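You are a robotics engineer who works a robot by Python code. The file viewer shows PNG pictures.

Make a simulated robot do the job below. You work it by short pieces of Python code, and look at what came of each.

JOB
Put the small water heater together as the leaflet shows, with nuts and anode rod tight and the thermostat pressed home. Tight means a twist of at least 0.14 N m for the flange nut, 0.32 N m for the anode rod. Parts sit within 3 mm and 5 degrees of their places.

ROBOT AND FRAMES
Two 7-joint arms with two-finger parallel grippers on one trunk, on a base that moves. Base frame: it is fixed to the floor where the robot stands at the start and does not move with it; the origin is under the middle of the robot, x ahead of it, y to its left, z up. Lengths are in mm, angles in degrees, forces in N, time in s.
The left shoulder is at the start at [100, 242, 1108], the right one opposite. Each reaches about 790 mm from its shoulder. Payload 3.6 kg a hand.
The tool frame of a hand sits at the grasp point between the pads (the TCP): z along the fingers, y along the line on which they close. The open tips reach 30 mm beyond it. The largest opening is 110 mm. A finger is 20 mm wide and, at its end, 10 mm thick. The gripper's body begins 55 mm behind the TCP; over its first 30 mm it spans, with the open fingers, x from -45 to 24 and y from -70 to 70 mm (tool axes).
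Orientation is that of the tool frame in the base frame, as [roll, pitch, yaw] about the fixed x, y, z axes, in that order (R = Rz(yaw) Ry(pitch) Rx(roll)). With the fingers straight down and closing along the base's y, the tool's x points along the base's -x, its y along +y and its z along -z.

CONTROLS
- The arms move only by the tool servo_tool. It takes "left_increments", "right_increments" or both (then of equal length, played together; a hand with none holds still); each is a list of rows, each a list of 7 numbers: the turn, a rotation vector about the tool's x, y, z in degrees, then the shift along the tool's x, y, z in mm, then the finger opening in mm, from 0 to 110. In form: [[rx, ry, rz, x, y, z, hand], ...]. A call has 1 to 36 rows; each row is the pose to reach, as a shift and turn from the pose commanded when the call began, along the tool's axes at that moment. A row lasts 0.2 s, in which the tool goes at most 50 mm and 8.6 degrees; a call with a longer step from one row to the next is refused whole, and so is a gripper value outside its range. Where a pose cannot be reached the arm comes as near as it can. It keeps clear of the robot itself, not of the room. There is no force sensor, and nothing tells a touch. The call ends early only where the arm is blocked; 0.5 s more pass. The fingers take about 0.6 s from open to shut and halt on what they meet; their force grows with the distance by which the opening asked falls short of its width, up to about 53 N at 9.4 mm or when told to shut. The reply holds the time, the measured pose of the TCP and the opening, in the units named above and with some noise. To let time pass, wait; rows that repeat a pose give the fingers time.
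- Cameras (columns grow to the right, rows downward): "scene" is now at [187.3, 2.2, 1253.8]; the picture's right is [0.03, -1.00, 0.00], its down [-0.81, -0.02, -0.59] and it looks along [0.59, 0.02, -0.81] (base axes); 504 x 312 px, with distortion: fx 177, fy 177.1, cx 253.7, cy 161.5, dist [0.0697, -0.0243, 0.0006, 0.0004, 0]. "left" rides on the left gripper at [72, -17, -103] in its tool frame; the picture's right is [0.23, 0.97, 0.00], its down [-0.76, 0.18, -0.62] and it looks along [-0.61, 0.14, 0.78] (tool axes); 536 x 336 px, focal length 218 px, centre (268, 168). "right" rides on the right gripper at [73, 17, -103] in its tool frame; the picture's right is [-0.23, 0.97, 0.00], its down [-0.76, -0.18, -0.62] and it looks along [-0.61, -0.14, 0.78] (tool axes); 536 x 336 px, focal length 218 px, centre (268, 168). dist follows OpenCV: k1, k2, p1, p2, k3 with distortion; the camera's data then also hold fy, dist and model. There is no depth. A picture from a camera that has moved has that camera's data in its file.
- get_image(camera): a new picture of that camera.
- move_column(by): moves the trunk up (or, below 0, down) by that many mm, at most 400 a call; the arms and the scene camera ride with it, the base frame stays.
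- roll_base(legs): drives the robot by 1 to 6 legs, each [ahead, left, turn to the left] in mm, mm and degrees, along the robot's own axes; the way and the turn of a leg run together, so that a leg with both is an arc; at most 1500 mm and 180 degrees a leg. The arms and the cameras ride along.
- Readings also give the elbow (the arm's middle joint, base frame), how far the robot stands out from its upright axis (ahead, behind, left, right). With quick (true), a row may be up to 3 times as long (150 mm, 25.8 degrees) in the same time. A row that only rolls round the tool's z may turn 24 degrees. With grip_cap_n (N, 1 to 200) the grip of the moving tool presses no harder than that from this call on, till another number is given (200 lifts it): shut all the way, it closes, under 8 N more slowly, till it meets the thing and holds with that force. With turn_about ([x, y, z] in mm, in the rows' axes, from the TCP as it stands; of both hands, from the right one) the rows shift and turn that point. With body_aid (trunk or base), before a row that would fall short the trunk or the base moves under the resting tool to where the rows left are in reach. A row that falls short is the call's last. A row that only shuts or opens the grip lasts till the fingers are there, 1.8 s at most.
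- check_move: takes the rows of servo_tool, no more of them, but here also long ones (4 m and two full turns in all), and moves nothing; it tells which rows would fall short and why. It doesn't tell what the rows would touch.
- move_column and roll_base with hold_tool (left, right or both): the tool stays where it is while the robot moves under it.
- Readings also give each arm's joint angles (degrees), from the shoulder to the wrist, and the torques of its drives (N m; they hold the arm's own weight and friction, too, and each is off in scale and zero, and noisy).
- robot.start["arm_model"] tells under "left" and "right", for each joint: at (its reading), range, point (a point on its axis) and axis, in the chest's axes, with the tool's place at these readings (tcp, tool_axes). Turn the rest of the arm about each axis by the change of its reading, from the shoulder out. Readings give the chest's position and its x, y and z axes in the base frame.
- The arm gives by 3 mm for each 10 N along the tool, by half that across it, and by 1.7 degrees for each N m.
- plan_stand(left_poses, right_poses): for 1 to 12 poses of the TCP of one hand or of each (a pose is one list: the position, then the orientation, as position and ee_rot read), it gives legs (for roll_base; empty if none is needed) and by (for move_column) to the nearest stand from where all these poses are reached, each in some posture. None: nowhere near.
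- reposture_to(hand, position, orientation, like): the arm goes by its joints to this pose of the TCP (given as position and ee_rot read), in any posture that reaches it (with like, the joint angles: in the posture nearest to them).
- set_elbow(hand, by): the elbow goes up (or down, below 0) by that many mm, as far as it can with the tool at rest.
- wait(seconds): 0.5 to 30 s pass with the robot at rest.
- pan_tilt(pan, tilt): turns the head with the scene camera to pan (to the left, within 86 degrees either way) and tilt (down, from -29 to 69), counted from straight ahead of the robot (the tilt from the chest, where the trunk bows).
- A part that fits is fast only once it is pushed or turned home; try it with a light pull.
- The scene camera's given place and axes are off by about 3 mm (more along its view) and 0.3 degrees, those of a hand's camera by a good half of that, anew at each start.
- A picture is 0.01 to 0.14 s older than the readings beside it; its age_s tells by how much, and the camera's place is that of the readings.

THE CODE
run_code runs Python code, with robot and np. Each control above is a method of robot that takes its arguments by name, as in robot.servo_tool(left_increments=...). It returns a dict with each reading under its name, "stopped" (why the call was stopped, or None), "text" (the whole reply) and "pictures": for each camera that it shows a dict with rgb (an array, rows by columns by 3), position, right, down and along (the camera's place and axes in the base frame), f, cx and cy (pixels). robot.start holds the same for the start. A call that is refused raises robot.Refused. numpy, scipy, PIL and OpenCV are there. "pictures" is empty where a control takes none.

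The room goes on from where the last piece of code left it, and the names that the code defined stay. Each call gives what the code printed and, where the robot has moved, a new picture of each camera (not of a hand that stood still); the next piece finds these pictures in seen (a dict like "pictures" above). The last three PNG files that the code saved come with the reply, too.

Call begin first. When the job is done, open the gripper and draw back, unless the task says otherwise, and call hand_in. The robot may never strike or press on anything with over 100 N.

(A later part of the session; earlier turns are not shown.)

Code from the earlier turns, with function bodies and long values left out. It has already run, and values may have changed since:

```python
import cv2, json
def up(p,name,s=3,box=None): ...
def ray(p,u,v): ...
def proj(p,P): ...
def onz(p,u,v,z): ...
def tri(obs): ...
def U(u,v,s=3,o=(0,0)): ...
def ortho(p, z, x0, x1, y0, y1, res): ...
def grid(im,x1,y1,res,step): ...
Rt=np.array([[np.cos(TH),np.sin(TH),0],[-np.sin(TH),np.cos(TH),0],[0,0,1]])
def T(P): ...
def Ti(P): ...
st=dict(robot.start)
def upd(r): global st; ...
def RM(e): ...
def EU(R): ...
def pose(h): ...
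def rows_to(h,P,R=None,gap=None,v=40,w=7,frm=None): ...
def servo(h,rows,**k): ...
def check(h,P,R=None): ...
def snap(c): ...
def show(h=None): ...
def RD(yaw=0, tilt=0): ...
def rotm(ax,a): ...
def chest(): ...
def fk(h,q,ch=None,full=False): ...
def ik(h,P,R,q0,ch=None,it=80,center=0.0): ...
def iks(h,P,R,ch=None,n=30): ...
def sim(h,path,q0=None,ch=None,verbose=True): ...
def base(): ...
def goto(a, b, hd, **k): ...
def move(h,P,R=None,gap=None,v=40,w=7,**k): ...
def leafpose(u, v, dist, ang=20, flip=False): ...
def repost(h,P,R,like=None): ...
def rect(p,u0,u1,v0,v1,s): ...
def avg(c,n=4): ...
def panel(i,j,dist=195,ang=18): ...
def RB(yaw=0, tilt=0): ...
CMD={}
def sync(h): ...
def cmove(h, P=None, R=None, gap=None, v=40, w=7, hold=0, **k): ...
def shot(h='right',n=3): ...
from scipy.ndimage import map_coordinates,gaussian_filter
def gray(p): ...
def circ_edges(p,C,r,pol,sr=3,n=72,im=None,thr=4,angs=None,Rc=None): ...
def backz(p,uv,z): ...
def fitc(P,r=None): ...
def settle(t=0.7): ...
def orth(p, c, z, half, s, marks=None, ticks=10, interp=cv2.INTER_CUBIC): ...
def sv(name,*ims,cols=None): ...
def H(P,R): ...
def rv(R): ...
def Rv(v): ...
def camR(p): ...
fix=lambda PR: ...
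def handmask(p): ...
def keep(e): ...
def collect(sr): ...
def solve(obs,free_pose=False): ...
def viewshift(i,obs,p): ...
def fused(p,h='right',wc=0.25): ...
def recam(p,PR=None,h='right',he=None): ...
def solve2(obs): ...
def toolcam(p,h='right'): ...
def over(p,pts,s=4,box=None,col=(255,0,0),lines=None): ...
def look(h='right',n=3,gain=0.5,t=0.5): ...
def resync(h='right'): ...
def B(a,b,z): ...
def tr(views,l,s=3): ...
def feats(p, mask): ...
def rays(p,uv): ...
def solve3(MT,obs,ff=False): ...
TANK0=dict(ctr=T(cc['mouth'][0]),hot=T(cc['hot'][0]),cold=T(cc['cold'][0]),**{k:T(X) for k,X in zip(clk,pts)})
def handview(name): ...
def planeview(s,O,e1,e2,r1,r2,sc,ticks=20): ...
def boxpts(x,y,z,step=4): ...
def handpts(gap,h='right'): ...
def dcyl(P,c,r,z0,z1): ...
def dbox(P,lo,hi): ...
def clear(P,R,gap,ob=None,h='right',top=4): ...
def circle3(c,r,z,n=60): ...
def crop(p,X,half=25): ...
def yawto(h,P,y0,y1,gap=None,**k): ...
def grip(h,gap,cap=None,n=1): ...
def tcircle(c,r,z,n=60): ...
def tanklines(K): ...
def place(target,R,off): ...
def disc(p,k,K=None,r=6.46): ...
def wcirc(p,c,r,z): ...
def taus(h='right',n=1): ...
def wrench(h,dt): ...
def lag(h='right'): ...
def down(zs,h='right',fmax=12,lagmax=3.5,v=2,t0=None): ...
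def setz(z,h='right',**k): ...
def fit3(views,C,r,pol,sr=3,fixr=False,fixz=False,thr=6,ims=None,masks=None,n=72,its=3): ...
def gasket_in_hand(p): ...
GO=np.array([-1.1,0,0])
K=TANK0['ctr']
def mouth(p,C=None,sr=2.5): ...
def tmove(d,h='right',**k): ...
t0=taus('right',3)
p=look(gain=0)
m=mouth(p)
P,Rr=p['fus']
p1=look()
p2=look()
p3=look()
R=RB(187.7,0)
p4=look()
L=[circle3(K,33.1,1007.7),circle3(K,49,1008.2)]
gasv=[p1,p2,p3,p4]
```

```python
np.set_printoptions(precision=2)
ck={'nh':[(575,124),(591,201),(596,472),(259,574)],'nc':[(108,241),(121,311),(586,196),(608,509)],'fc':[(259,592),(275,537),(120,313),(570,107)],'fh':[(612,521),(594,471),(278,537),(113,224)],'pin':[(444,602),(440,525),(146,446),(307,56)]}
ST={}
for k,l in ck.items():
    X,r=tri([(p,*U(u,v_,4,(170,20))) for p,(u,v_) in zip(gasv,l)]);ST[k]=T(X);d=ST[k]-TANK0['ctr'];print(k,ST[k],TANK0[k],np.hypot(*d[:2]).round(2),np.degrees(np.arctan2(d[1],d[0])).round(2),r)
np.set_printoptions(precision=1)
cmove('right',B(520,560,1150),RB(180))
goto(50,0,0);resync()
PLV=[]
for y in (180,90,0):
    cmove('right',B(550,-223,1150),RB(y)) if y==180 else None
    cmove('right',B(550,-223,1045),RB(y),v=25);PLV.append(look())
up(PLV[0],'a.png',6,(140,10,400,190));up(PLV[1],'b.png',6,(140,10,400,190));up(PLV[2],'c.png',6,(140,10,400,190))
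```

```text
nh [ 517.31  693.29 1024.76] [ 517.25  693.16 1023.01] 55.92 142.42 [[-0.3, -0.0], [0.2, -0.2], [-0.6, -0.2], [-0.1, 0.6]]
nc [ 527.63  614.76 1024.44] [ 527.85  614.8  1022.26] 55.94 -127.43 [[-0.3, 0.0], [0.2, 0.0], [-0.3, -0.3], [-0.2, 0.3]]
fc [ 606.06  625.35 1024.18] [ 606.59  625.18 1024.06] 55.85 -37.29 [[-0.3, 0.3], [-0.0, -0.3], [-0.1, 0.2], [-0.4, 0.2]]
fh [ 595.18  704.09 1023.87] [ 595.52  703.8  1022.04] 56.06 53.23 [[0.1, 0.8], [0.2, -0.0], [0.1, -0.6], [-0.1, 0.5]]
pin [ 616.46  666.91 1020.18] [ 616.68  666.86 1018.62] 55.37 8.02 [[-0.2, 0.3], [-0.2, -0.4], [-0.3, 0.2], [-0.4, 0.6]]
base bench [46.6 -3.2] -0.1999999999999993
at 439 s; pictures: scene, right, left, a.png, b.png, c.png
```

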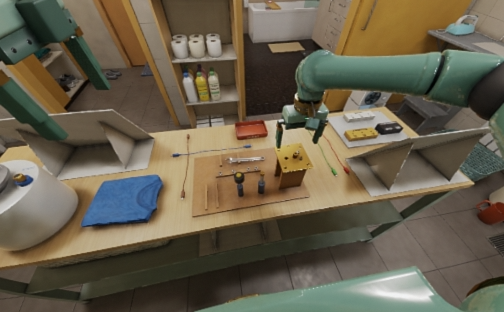

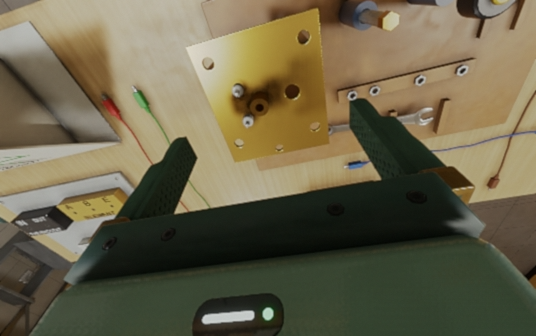

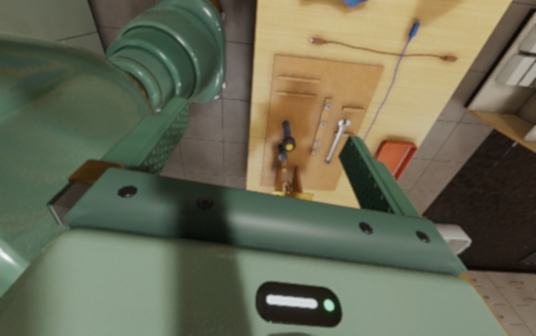

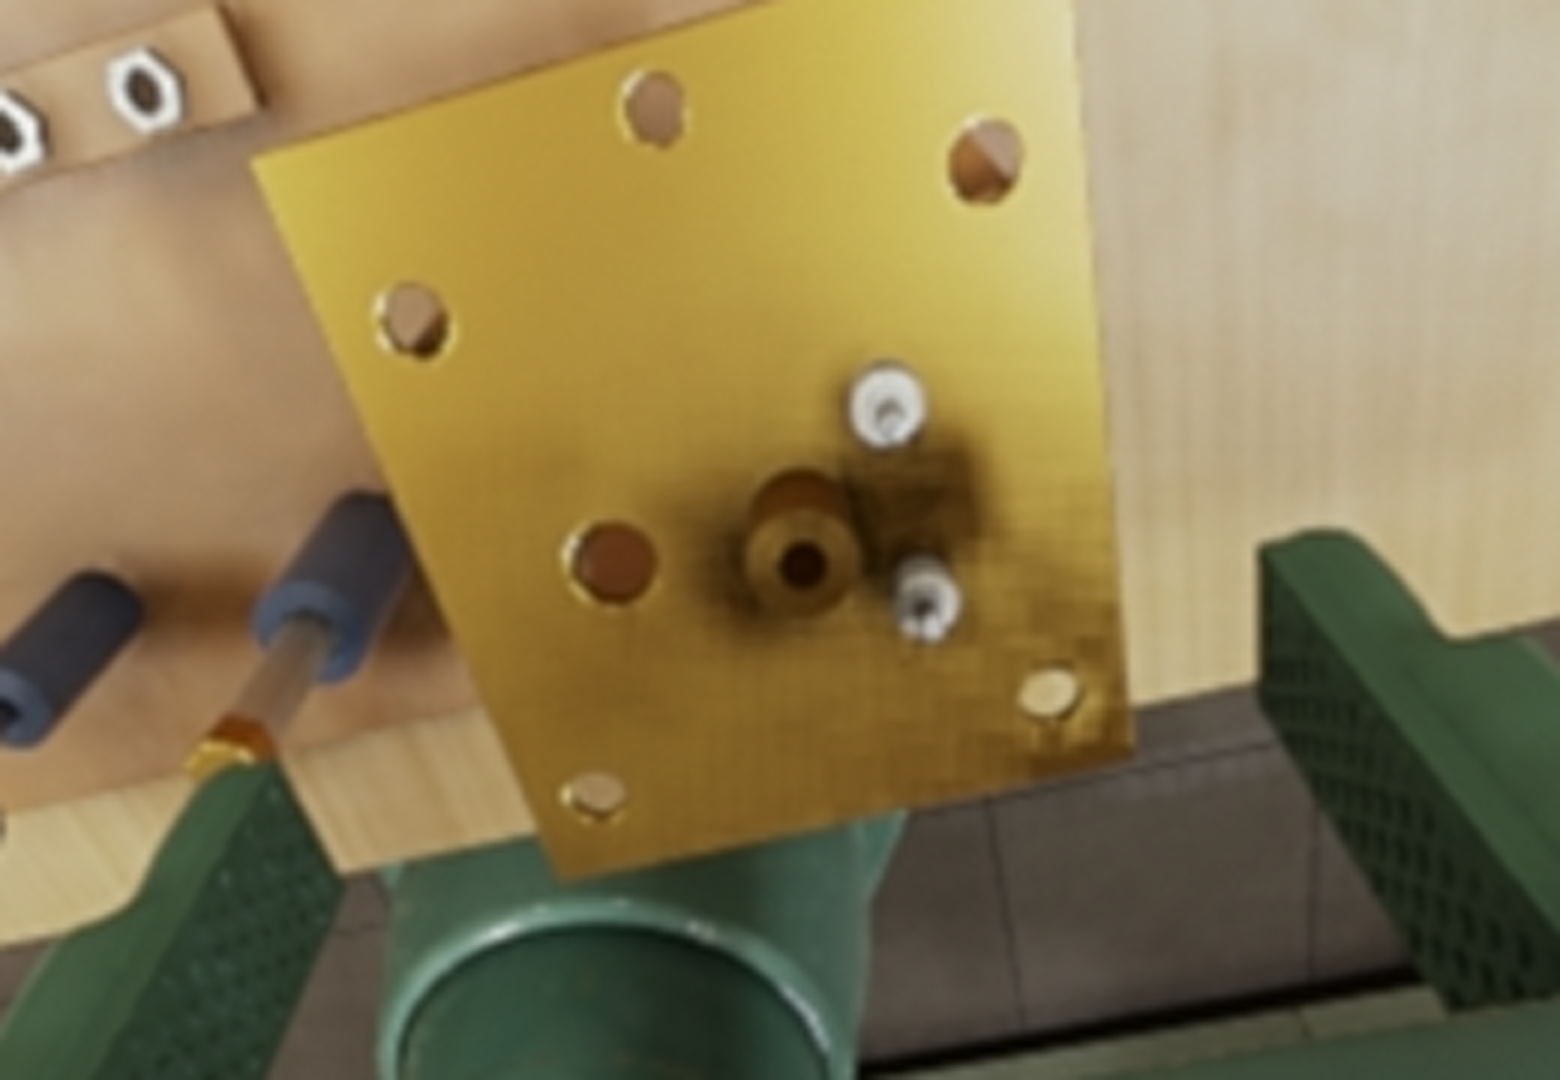

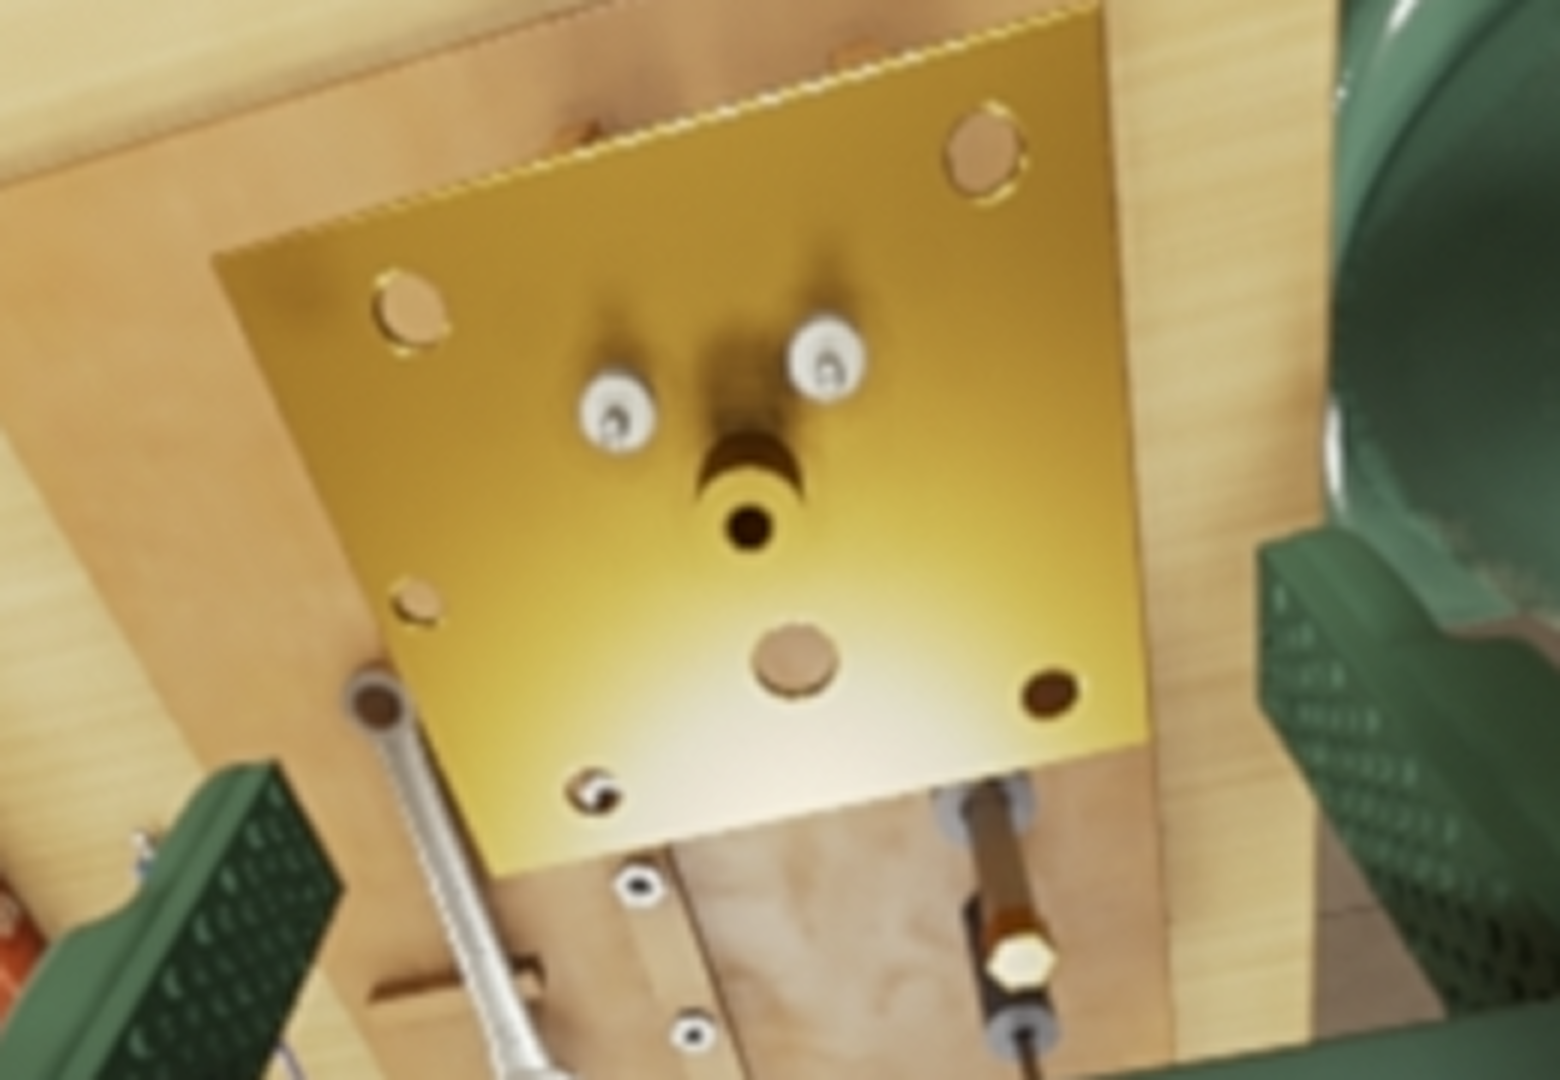

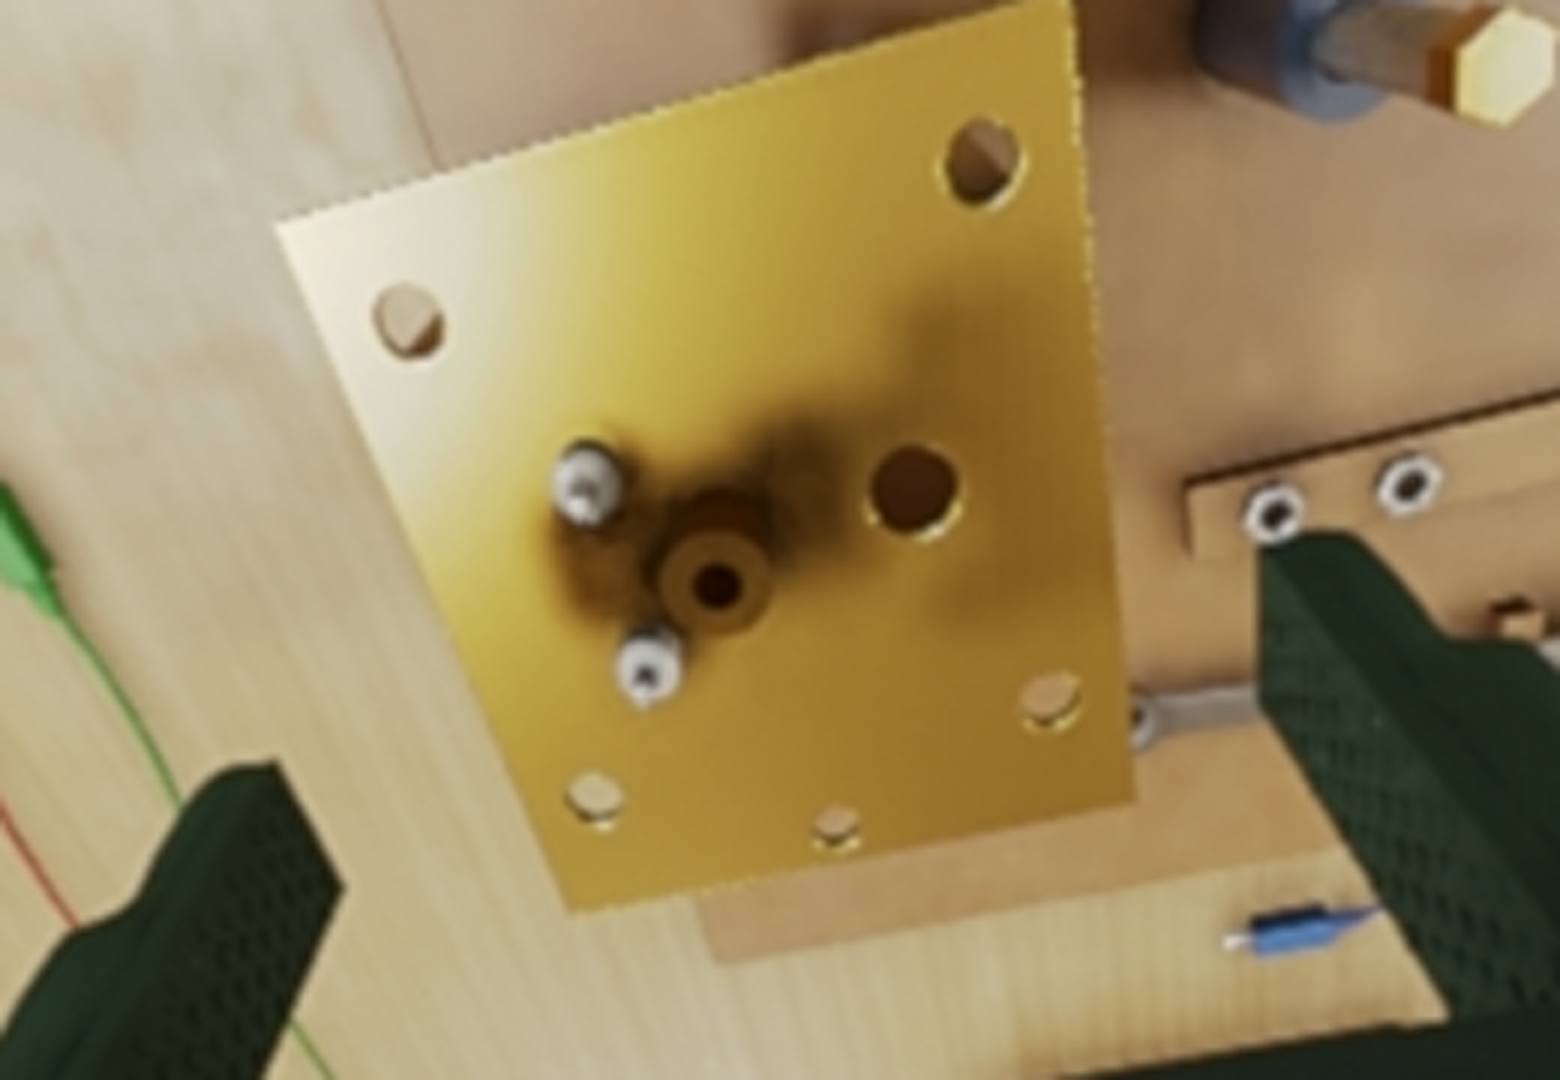

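```python
def trz(views,l,s,o):
    X,r=tri([(views[i],*U(u,v_,s,o)) for i,u,v_ in l]);return T(X),r
D2={'h_nh':[(0,594,798),(1,1050,695),(2,983,166)],'h_nc':[(0,1049,695),(1,986,153),(2,408,323)],'h_fc':[(0,986,162),(1,411,312),(2,594,802)],'h_fh':[(0,413,322),(1,595,794),(2,1050,702)],
'h_pin':[(0,654,110),(1,417,602),(2,835,830)],'h_an':[(0,610,564),(1,795,662),(2,914,494)],'boss':[(0,802,564),(1,749,527),(2,717,585)],
'c_fh':[(0,250,159),(1,495,879),(2,1137,801)],'c_nh':[(0,560,884),(1,1150,742)],'c_nc':[(0,1137,758),(1,1101,8),(2,275,226)],'c_fc':[(1,210,258),(2,572,916)],
't_f':[(0,888,420),(1,614,430),(2,648,696)],'t_n':[(0,930,628),(1,830,376),(2,585,511)]}
PL={}
for k,l in D2.items():
    X,r=trz(PLV,l,6,(140,10));PL[k]=X;print(k,X,r)
pc=np.mean([PL[k] for k in('h_nh','h_nc','h_fc','h_fh')],0);print(pc)
for k in PL:print(k,PL[k]-pc)
```

```text
h_nh [ 509.7 -183.6  952.2] [[-0.1, -0.0], [0.3, -0.2], [0.1, 0.4]]
h_nc [ 510.3 -263.6  951.2] [[-0.6, 0.4], [0.1, -1.1], [0.3, 0.5]]
h_fc [ 590.2 -263.   951.9] [[-1.1, 0.6], [-0.3, -1.0], [-0.1, 0.3]]
h_fh [ 589.4 -182.8  951.6] [[-0.5, 0.4], [0.0, -0.6], [0.1, 0.3]]
h_pin [ 605.9 -222.9  951.6] [[-0.5, 0.2], [0.1, -0.5], [0.0, 0.3]]
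h_an [ 549.7 -199.2  951.9] [[-0.3, 0.1], [0.2, -0.4], [0.1, 0.3]]
boss [ 549.8 -229.3  969.5] [[-0.7, 0.2], [0.3, -0.8], [0.0, 0.6]]
c_fh [ 612.7 -169.8  951.5] [[-0.6, 0.5], [0.1, -0.8], [0.2, 0.5]]
c_nh [ 494.9 -172.5  955. ] [[-0.1, 0.1], [-0.1, -0.1]]
c_nc [ 494.9 -276.2  952.1] [[-1.4, 0.6], [-0.2, -2.0], [-0.1, 0.7]]
c_fc [ 614.  -274.9  950.7] [[0.4, -0.5], [0.3, 0.3]]
t_f [ 565.4 -244.9  966. ] [[-0.7, 0.3], [-0.4, -0.3], [-0.3, -0.0]]
t_n [ 535.3 -245.3  967.8] [[-1.0, 0.0], [-0.0, -0.2], [-0.9, 0.1]]
[ 549.9 -223.3  951.7]
h_nh [-40.2  39.7   0.5]
h_nc [-39.6 -40.4  -0.5]
h_fc [ 40.3 -39.8   0.1]
h_fh [39.5 40.4 -0.1]
h_pin [56.   0.3 -0.1]
h_an [-0.2 24.1  0.2]
boss [-0.1 -6.1 17.8]
c_fh [62.9 53.5 -0.2]
c_nh [-54.9  50.7   3.3]
c_nc [-54.9 -53.    0.3]
c_fc [ 64.1 -51.6  -1. ]
t_f [ 15.5 -21.6  14.3]
t_n [-14.6 -22.   16.1]
at 439 s; pictures: none, as the robot has not moved
```

```python
R=RB(0,35);P=B(550,-223,945)-R[:,2]*110;print(clear(P,R,110))
cmove('right',P,R,v=25);PLV.append(look())
cmove('right',B(550,-223,1050),RB(0));cmove('right',B(550,-223,1050),RB(90))
R=RB(90,45);P=B(550,-223,935)-R[:,2]*130;print(clear(P,R,110),check('right',P,R))
cmove('right',P,R,v=25);PLV.append(look());show('right')
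def rect3(c,a0,a1,b0,b1,z,ang=0.5):
    M=Rv([0,0,ang]);return (np.array([[a0,b0,0],[a1,b0,0],[a1,b1,0],[a0,b1,0],[a0,b0,0]])@M.T+[c[0],c[1],z])@Rt
L=[rect3(pc,-55,63,-52,52,952),(rect3(pc,-55,63,-52,52,949),(0,255,255))]
sv('a.png',over(PLV[3],[],7,(170,10,380,170),lines=L));sv('b.png',over(PLV[4],[],7,(160,10,380,170),lines=L))
```

```text
[(19.9, 'fing', 'plate'), (58.8, 'fing', 'stand'), (88.7, 'fing', 'an'), (99.5, 'body', 'plate')]
[(27.2, 'fing', 'plate'), (62.8, 'fing', 'stand'), (112.2, 'body', 'plate'), (118.1, 'box', 'plate')] every row is in reach
right [467.1, -430.6, 1026.9] [-179.6, 45.0, -102.5] gap 110.2 q [67.6, 59.6, -68.2, 77.3, 148.3, -89.6, -56.2] elb [148.8, -544.7, 1191.5]
base [44.7, -13.2, -13.0] out [571.0, 279.0, 499.0, 566.0] chest [77.6, -20.4, 1268.8] trav [-382.0, 381.0] t 448.5
at 448 s; pictures: scene, right, a.png, b.png
```

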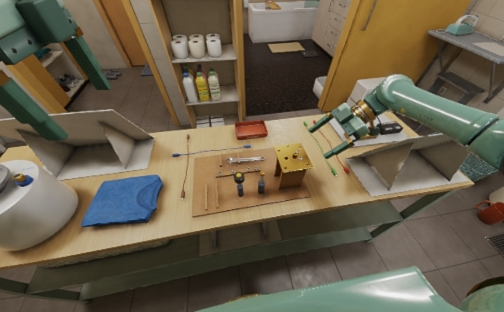

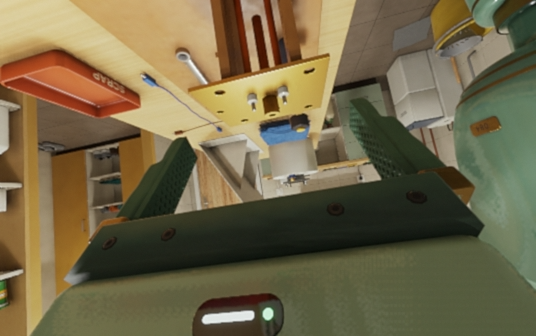

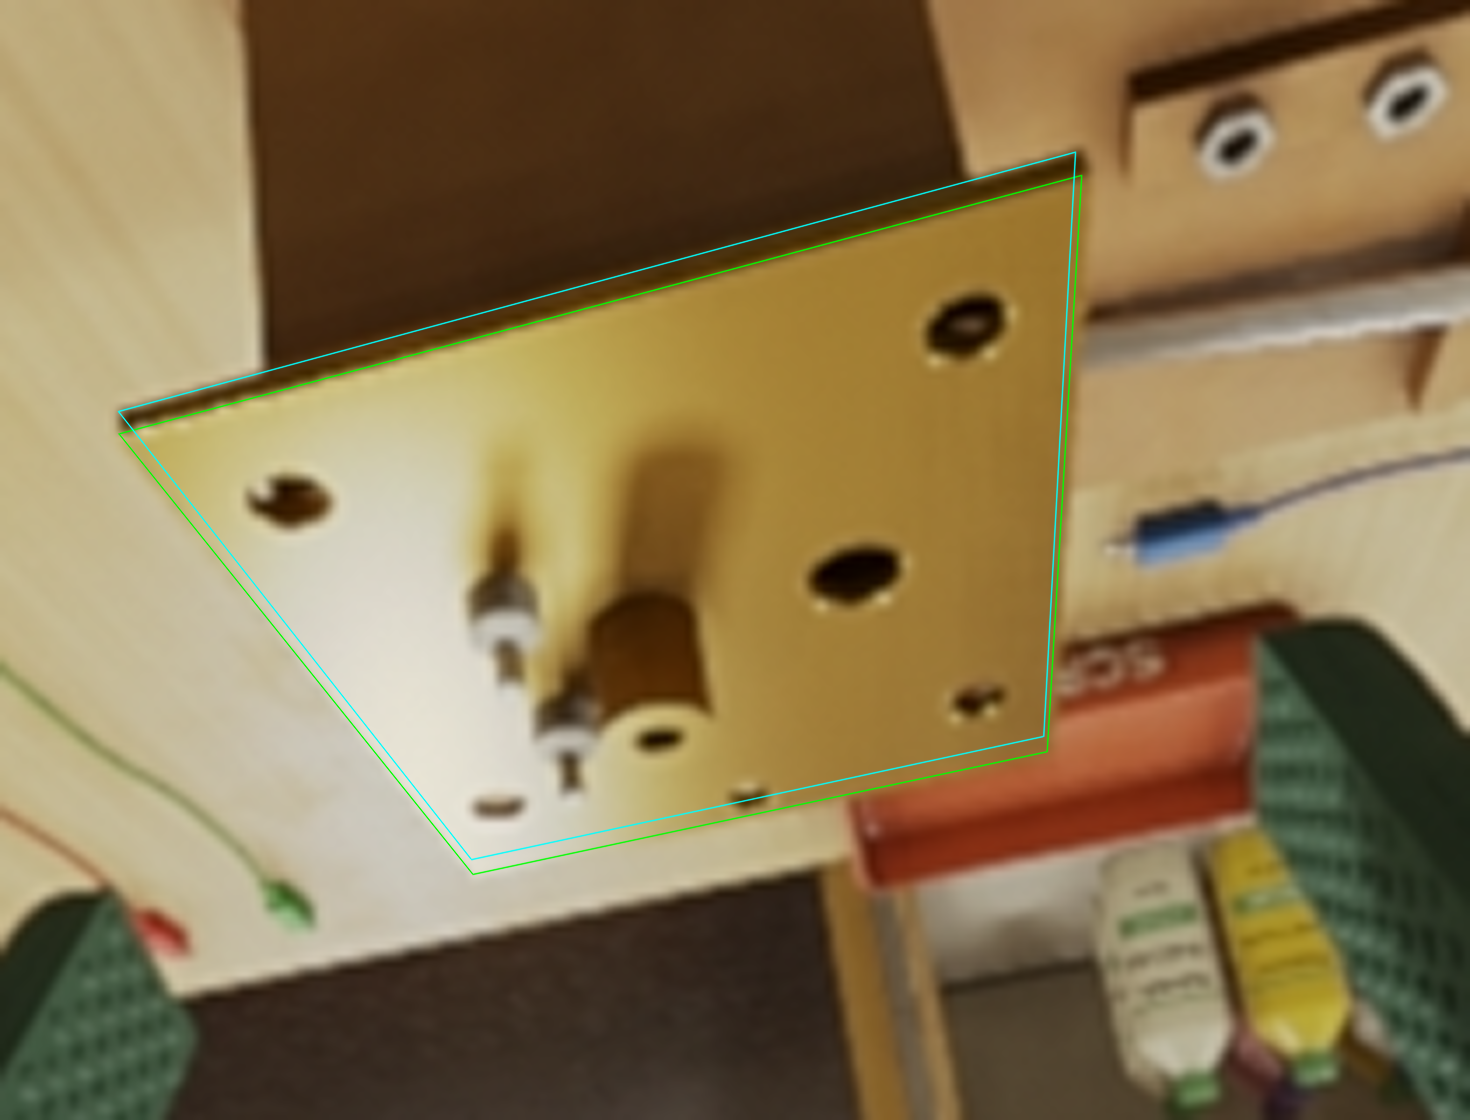

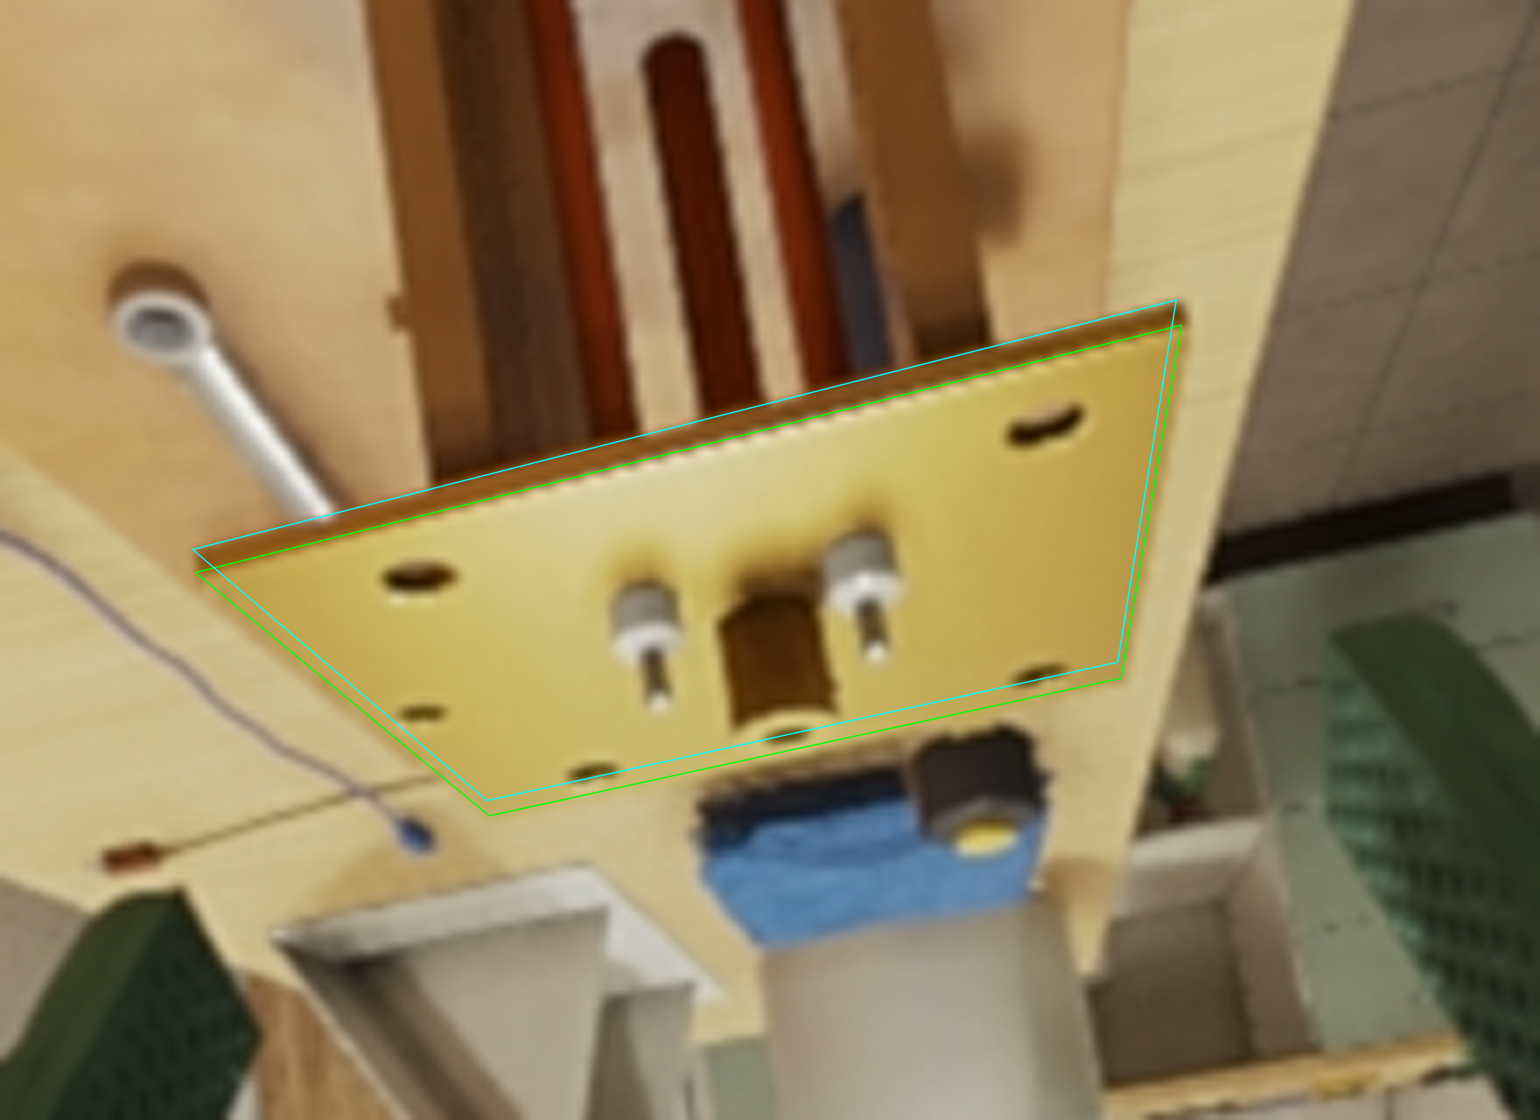

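```python
cmove('right',B(550,-260,1060),RB(90));cmove('right',B(552,-223.3,1040),RB(0.5));look()
cmove('right',B(552,-223.3,990),v=10);p=look()
def line_edges(p,A,Bp,n=20,sr=3,ims=None,thr=5,pol=0):
    im=p['rgb'].astype(float) if ims is None else ims
    P=A+np.linspace(0,1,n)[:,None]*(Bp-A);uv=proj(p,P);t=uv[-1]-uv[0];t/=np.linalg.norm(t);nv=np.array([-t[1],t[0]])
    s=np.arange(-sr,sr+.01,.1);out=[]
    if im.ndim==2:im=im[...,None]
    for c in uv:
        if not(sr+1<c[0]<im.shape[1]-sr-2 and sr+1<c[1]<im.shape[0]-sr-2):continue
        f=lambda ss:np.array([map_coordinates(im[...,k],[c[1]+nv[1]*ss,c[0]+nv[0]*ss],order=1) for k in range(im.shape[2])])
        d=gaussian_filter(f(s+.6)-f(s-.6),(0,3));gr=np.linalg.norm(d,axis=0) if not pol else d[0]*pol;i=gr.argmax()
        if gr[i]>thr and 0<i<len(s)-1:out.append(c+nv*s[i])
    return np.array(out)
def plate_model(c,ang,z):
    M=Rv([0,0,ang]);f=lambda a,b:Ti(M@[a,b,0]+[c[0],c[1],z])
    L=[rect3(c,-55,63,-52,52,z,ang)]
    for a,b,r in[(40,40,5),(-40,40,5),(40,-40,5),(-40,-40,5),(56,0,4),(0,24,6.3)]:L.append(circle3(T(f(a,b)),r,z))
    return f,L
f,L=plate_model(pc,0.5,952.5)
for b in(-52,52):
    e=line_edges(p,f(-48,b),f(55,b),30);W=backz(p,e,952.5)@Rt.T;co=np.polyfit(W[:,0]-550,W[:,1],1);print(b,len(e),np.degrees(co[0]).round(2),co[1].round(2),np.std(W[:,1]-np.polyval(co,W[:,0]-550)).round(2))
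print(T(p['fus'][0]),EU(Rt@p['fus'][1]))
sv('a.png',over(p,[],6,(150,20,390,200),lines=L))
```

```text
-52 30 0.28 -275.86 0.23
52 30 0.45 -170.29 0.19
[ 552.3 -223.3  989.8] [-180.    -0.2 -179.5]
at 456 s; pictures: scene, right, a.png
```

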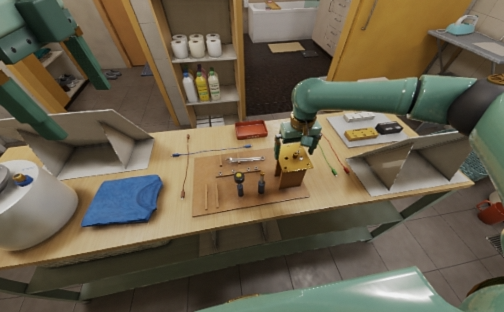

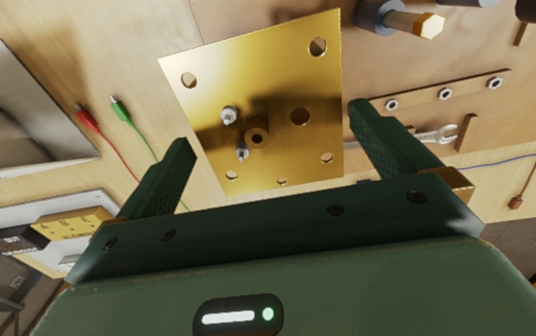

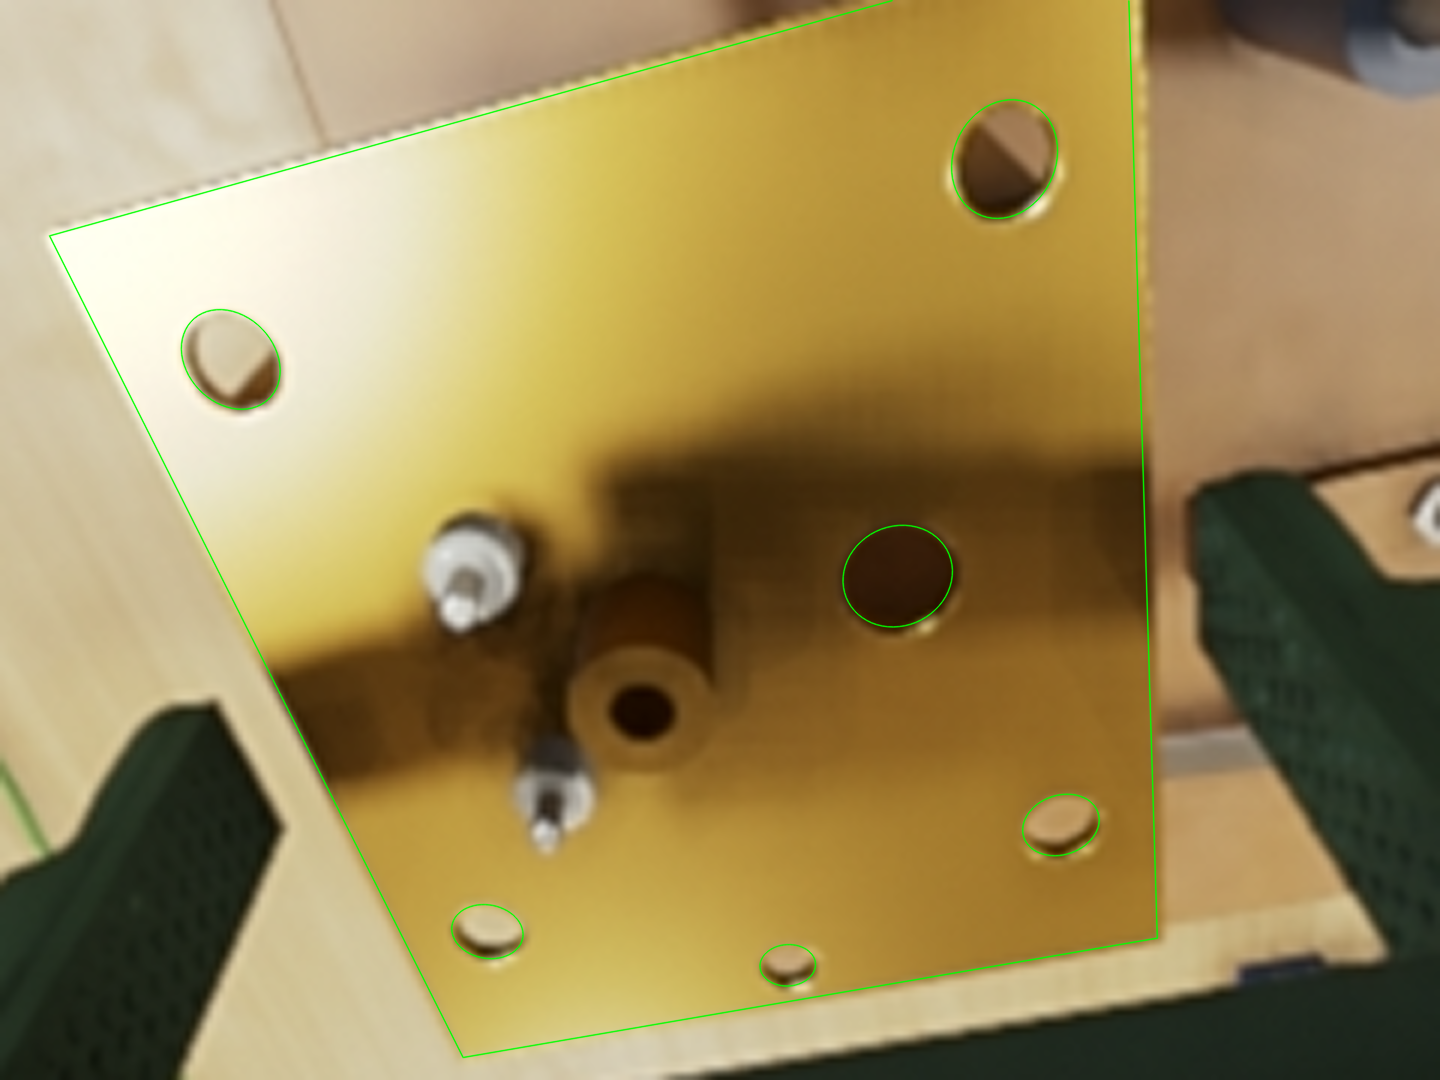

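```python
cmove('right',B(551.8,-223.1,986),RB(0.4),v=2);t0=taus('right',3)
ok=down([984,982,980,978.5,977.3],t0=t0,fmax=4,lagmax=2.2)
p0=look(gain=0);print(T(p0['fus'][0]))
if ok:
    tfree=taus('right',3)
    grip('right',0,45);settle(0.5);print(st['right_finger_gap']);p1=look(gain=0)
    print(wrench('right',taus('right',2)-tfree))
    sv('a.png',*[over(p,[],4,(150,0,390,200),lines=L) for p in(p0,p1)])
```

```text
z 984 lag [ 0.3 -0.1 -0.2] F [ 0.7 -0.2  0.6] Tz 0.0 gap 110.2
z 982 lag [-0.1  0.3  0. ] F [1.6 1.4 0.2] Tz -0.01 gap 110.2
z 980 lag [ 0.4 -1.3 -1.1] F [ 1.1 -0.1 -0. ] Tz 0.03 gap 110.2
z 978.5 lag [ 0.4 -1.1  0. ] F [-1.1  0.   1.1] Tz -0.01 gap 110.2
z 977.3 lag [ 0.6 -0.8 -0.7] F [-0.5 -0.5  0.2] Tz -0.01 gap 110.2
[ 552.  -223.3  976.5]
105.6
[-0.8 -0.1 -1.6 -0.  -0.3 -0. ]
at 464 s; pictures: scene, right, a.png
```

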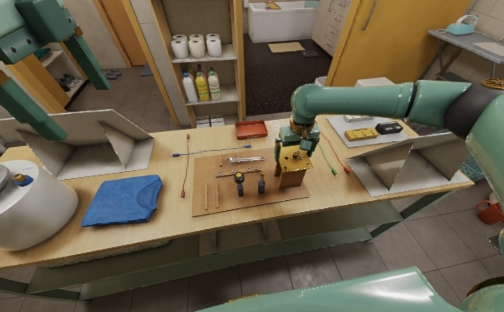

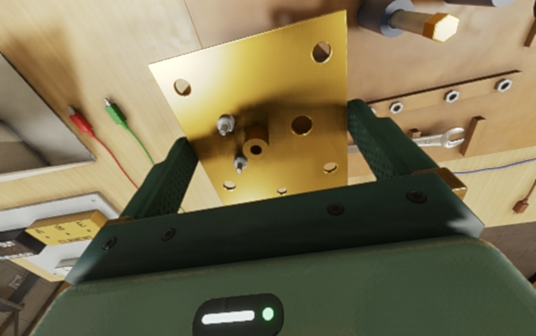

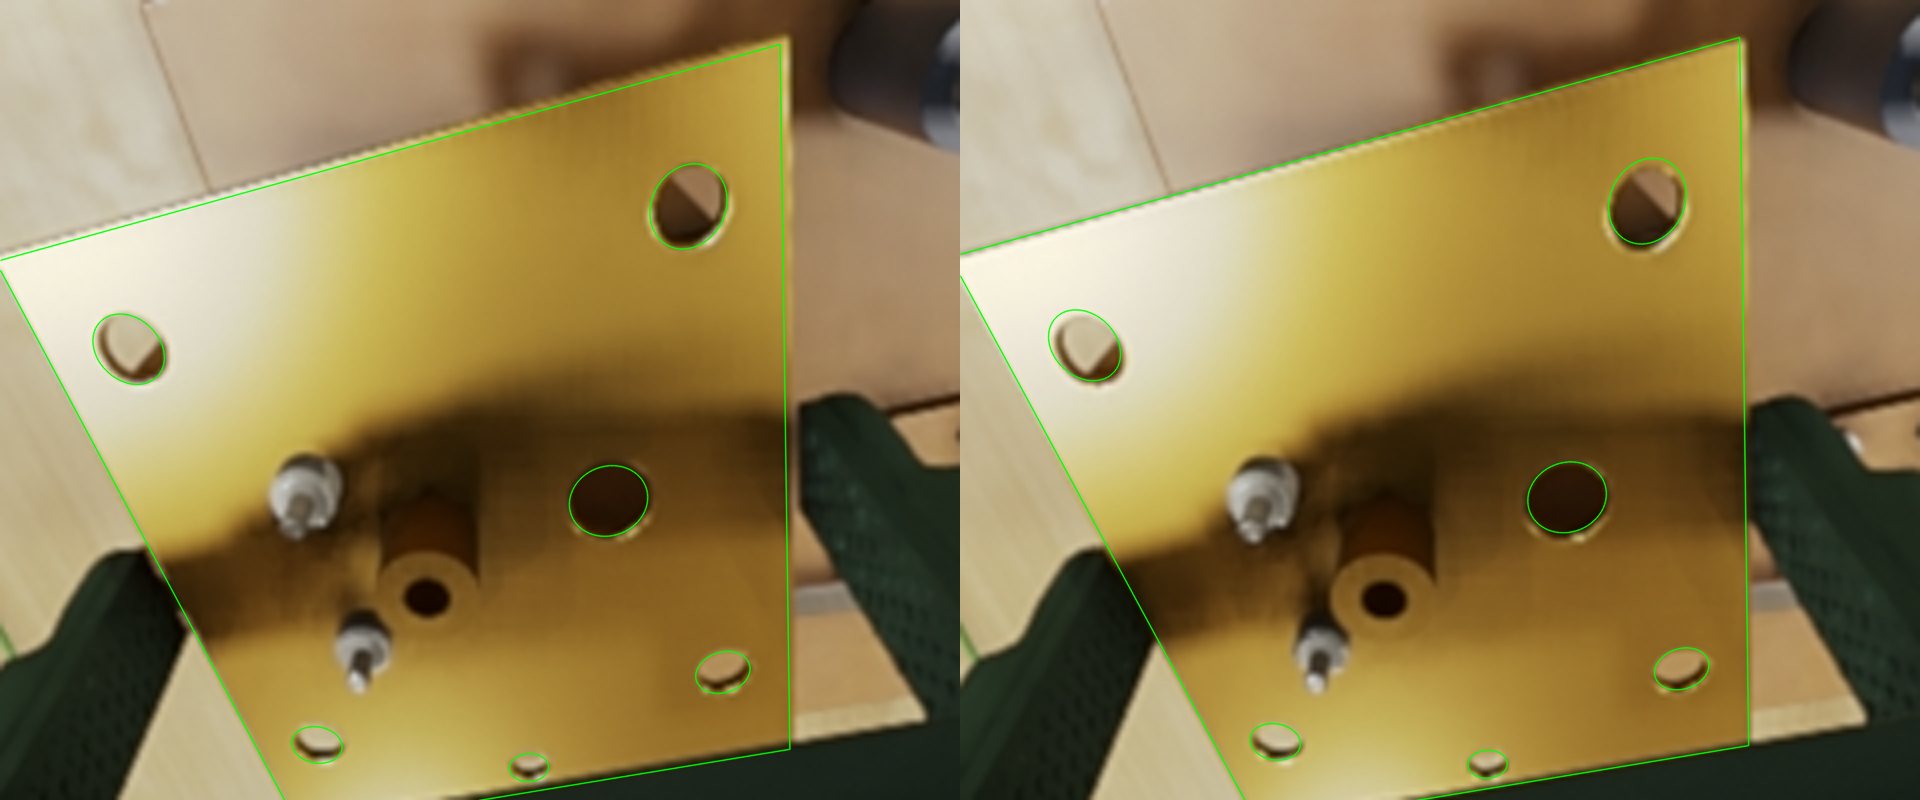

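```python
pg0=p1
setz(984,v=1.5);pg1=look(gain=0);print('lag',lag(),wrench('right',taus('right',2)-tfree),st['right_finger_gap'])
def cmpimg(a,b,box,s=4):
    ga=gray(a)[box[1]:box[3],box[0]:box[2]];gb=gray(b)[box[1]:box[3],box[0]:box[2]]
    im=np.clip(np.dstack([ga,gb,gb]),0,255).astype(np.uint8);return cv2.resize(im,None,fx=s,fy=s,interpolation=cv2.INTER_CUBIC)
sv('a.png',cmpimg(pg0,pg1,(140,0,390,210),6))
```

```text
lag [-0.7 -0.9 -0.5] [-1.2 -0.7 -4.7  0.2 -0.2  0. ] 105.6
at 466 s; pictures: scene, right, a.png
```

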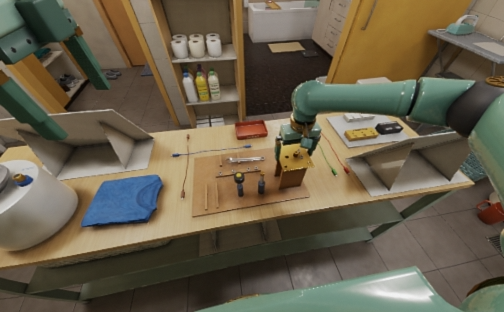

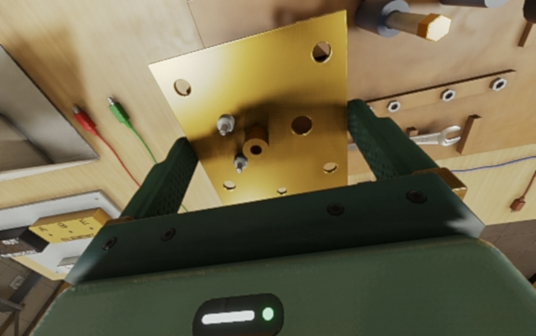

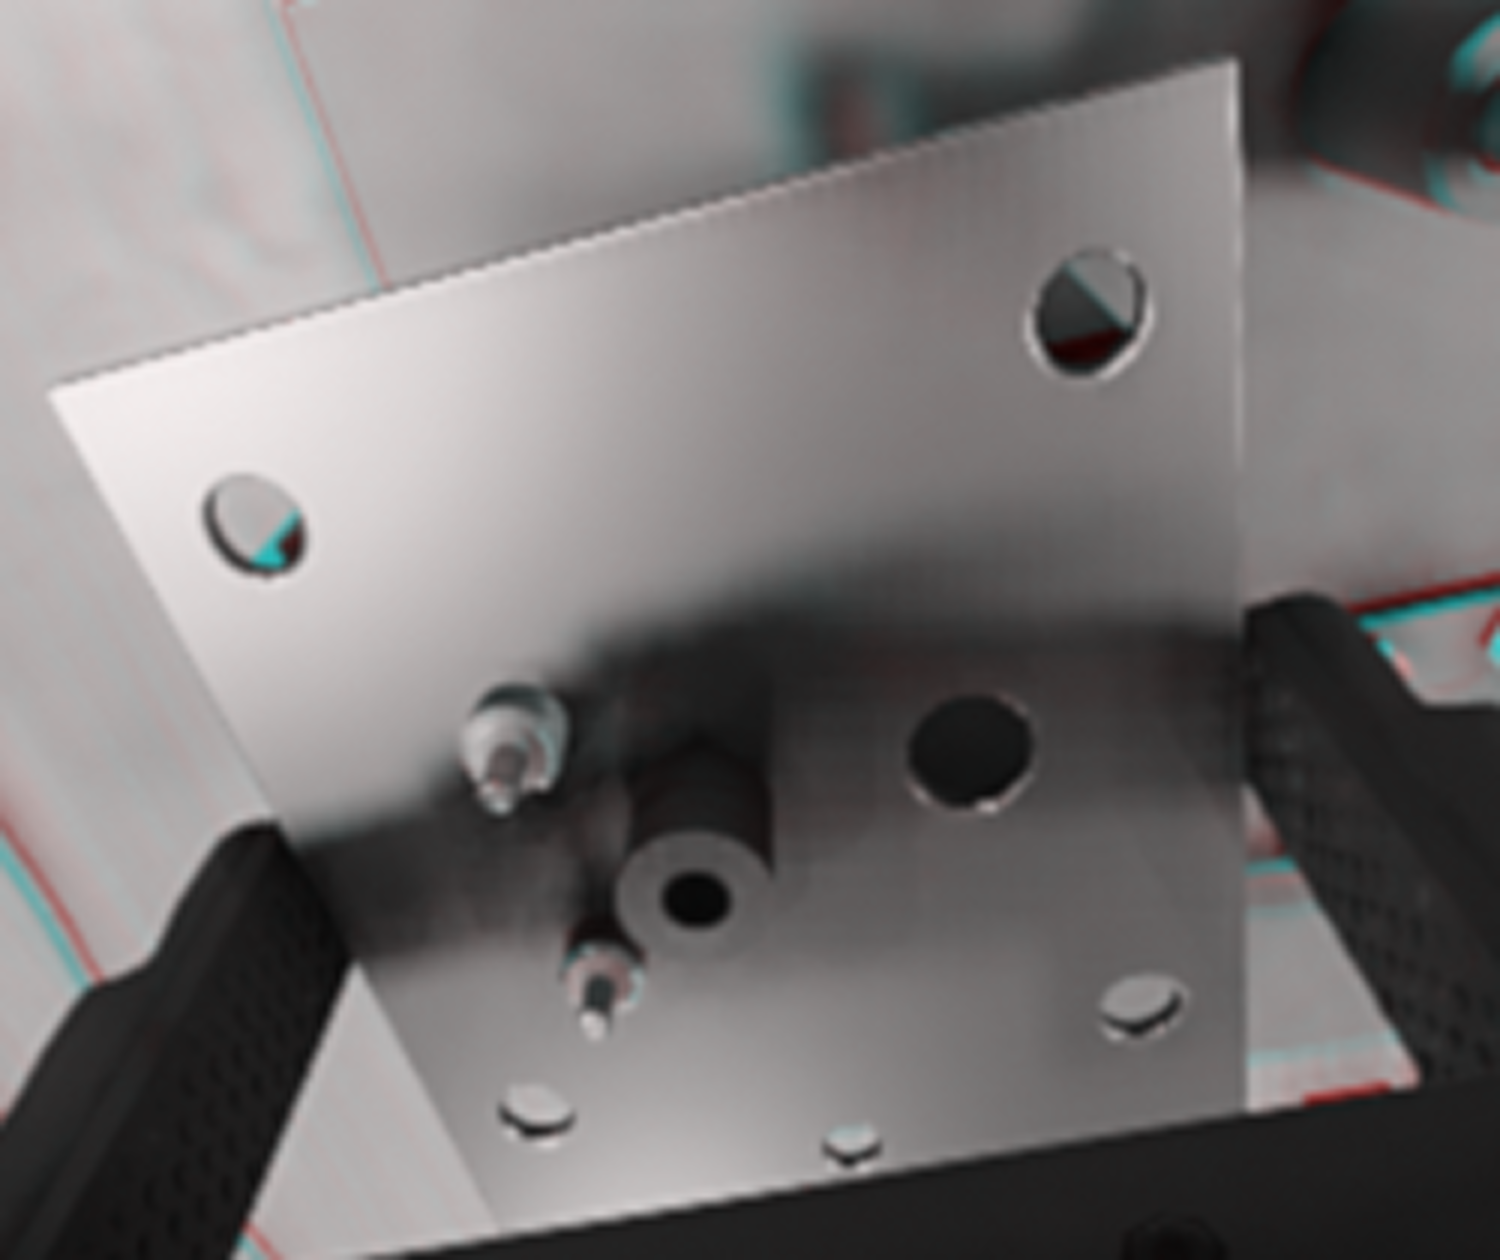

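```python
setz(1110,v=12);setz(1195,v=20);pg2=look()
cmove('right',B(530,-240,1195),v=10)
goto(50,780,0);resync();pg3=look()
upd(robot.pan_tilt(pan=-15,tilt=35));s=snap('scene')
sv('a.png',cmpimg(pg0,pg3,(140,0,390,210),4));up(s,'b.png',5,(150,60,400,260));show()
```

```text
base bench [ 48.9 787. ] -0.29999999999999893
left [648.1, 851.4, 1286.7] [179.9, -0.1, 70.4] gap 110.0 q [140.6, 41.6, -107.9, 106.9, 163.8, -115.4, 2.8] elb [547.9, 1121.8, 1441.3]
right [638.4, 415.8, 1195.9] [-180.0, 0.0, 167.5] gap 105.6 q [118.8, 44.6, -101.9, 95.9, 145.1, -114.5, 87.5] elb [392.1, 262.9, 1359.9]
base [222.0, 756.3, -13.1] out [534.0, 278.0, 498.0, 512.0] chest [253.9, 748.0, 1267.9] trav [-382.0, 381.0] t 479.8
at 480 s; pictures: scene, right, left, a.png, b.png
```

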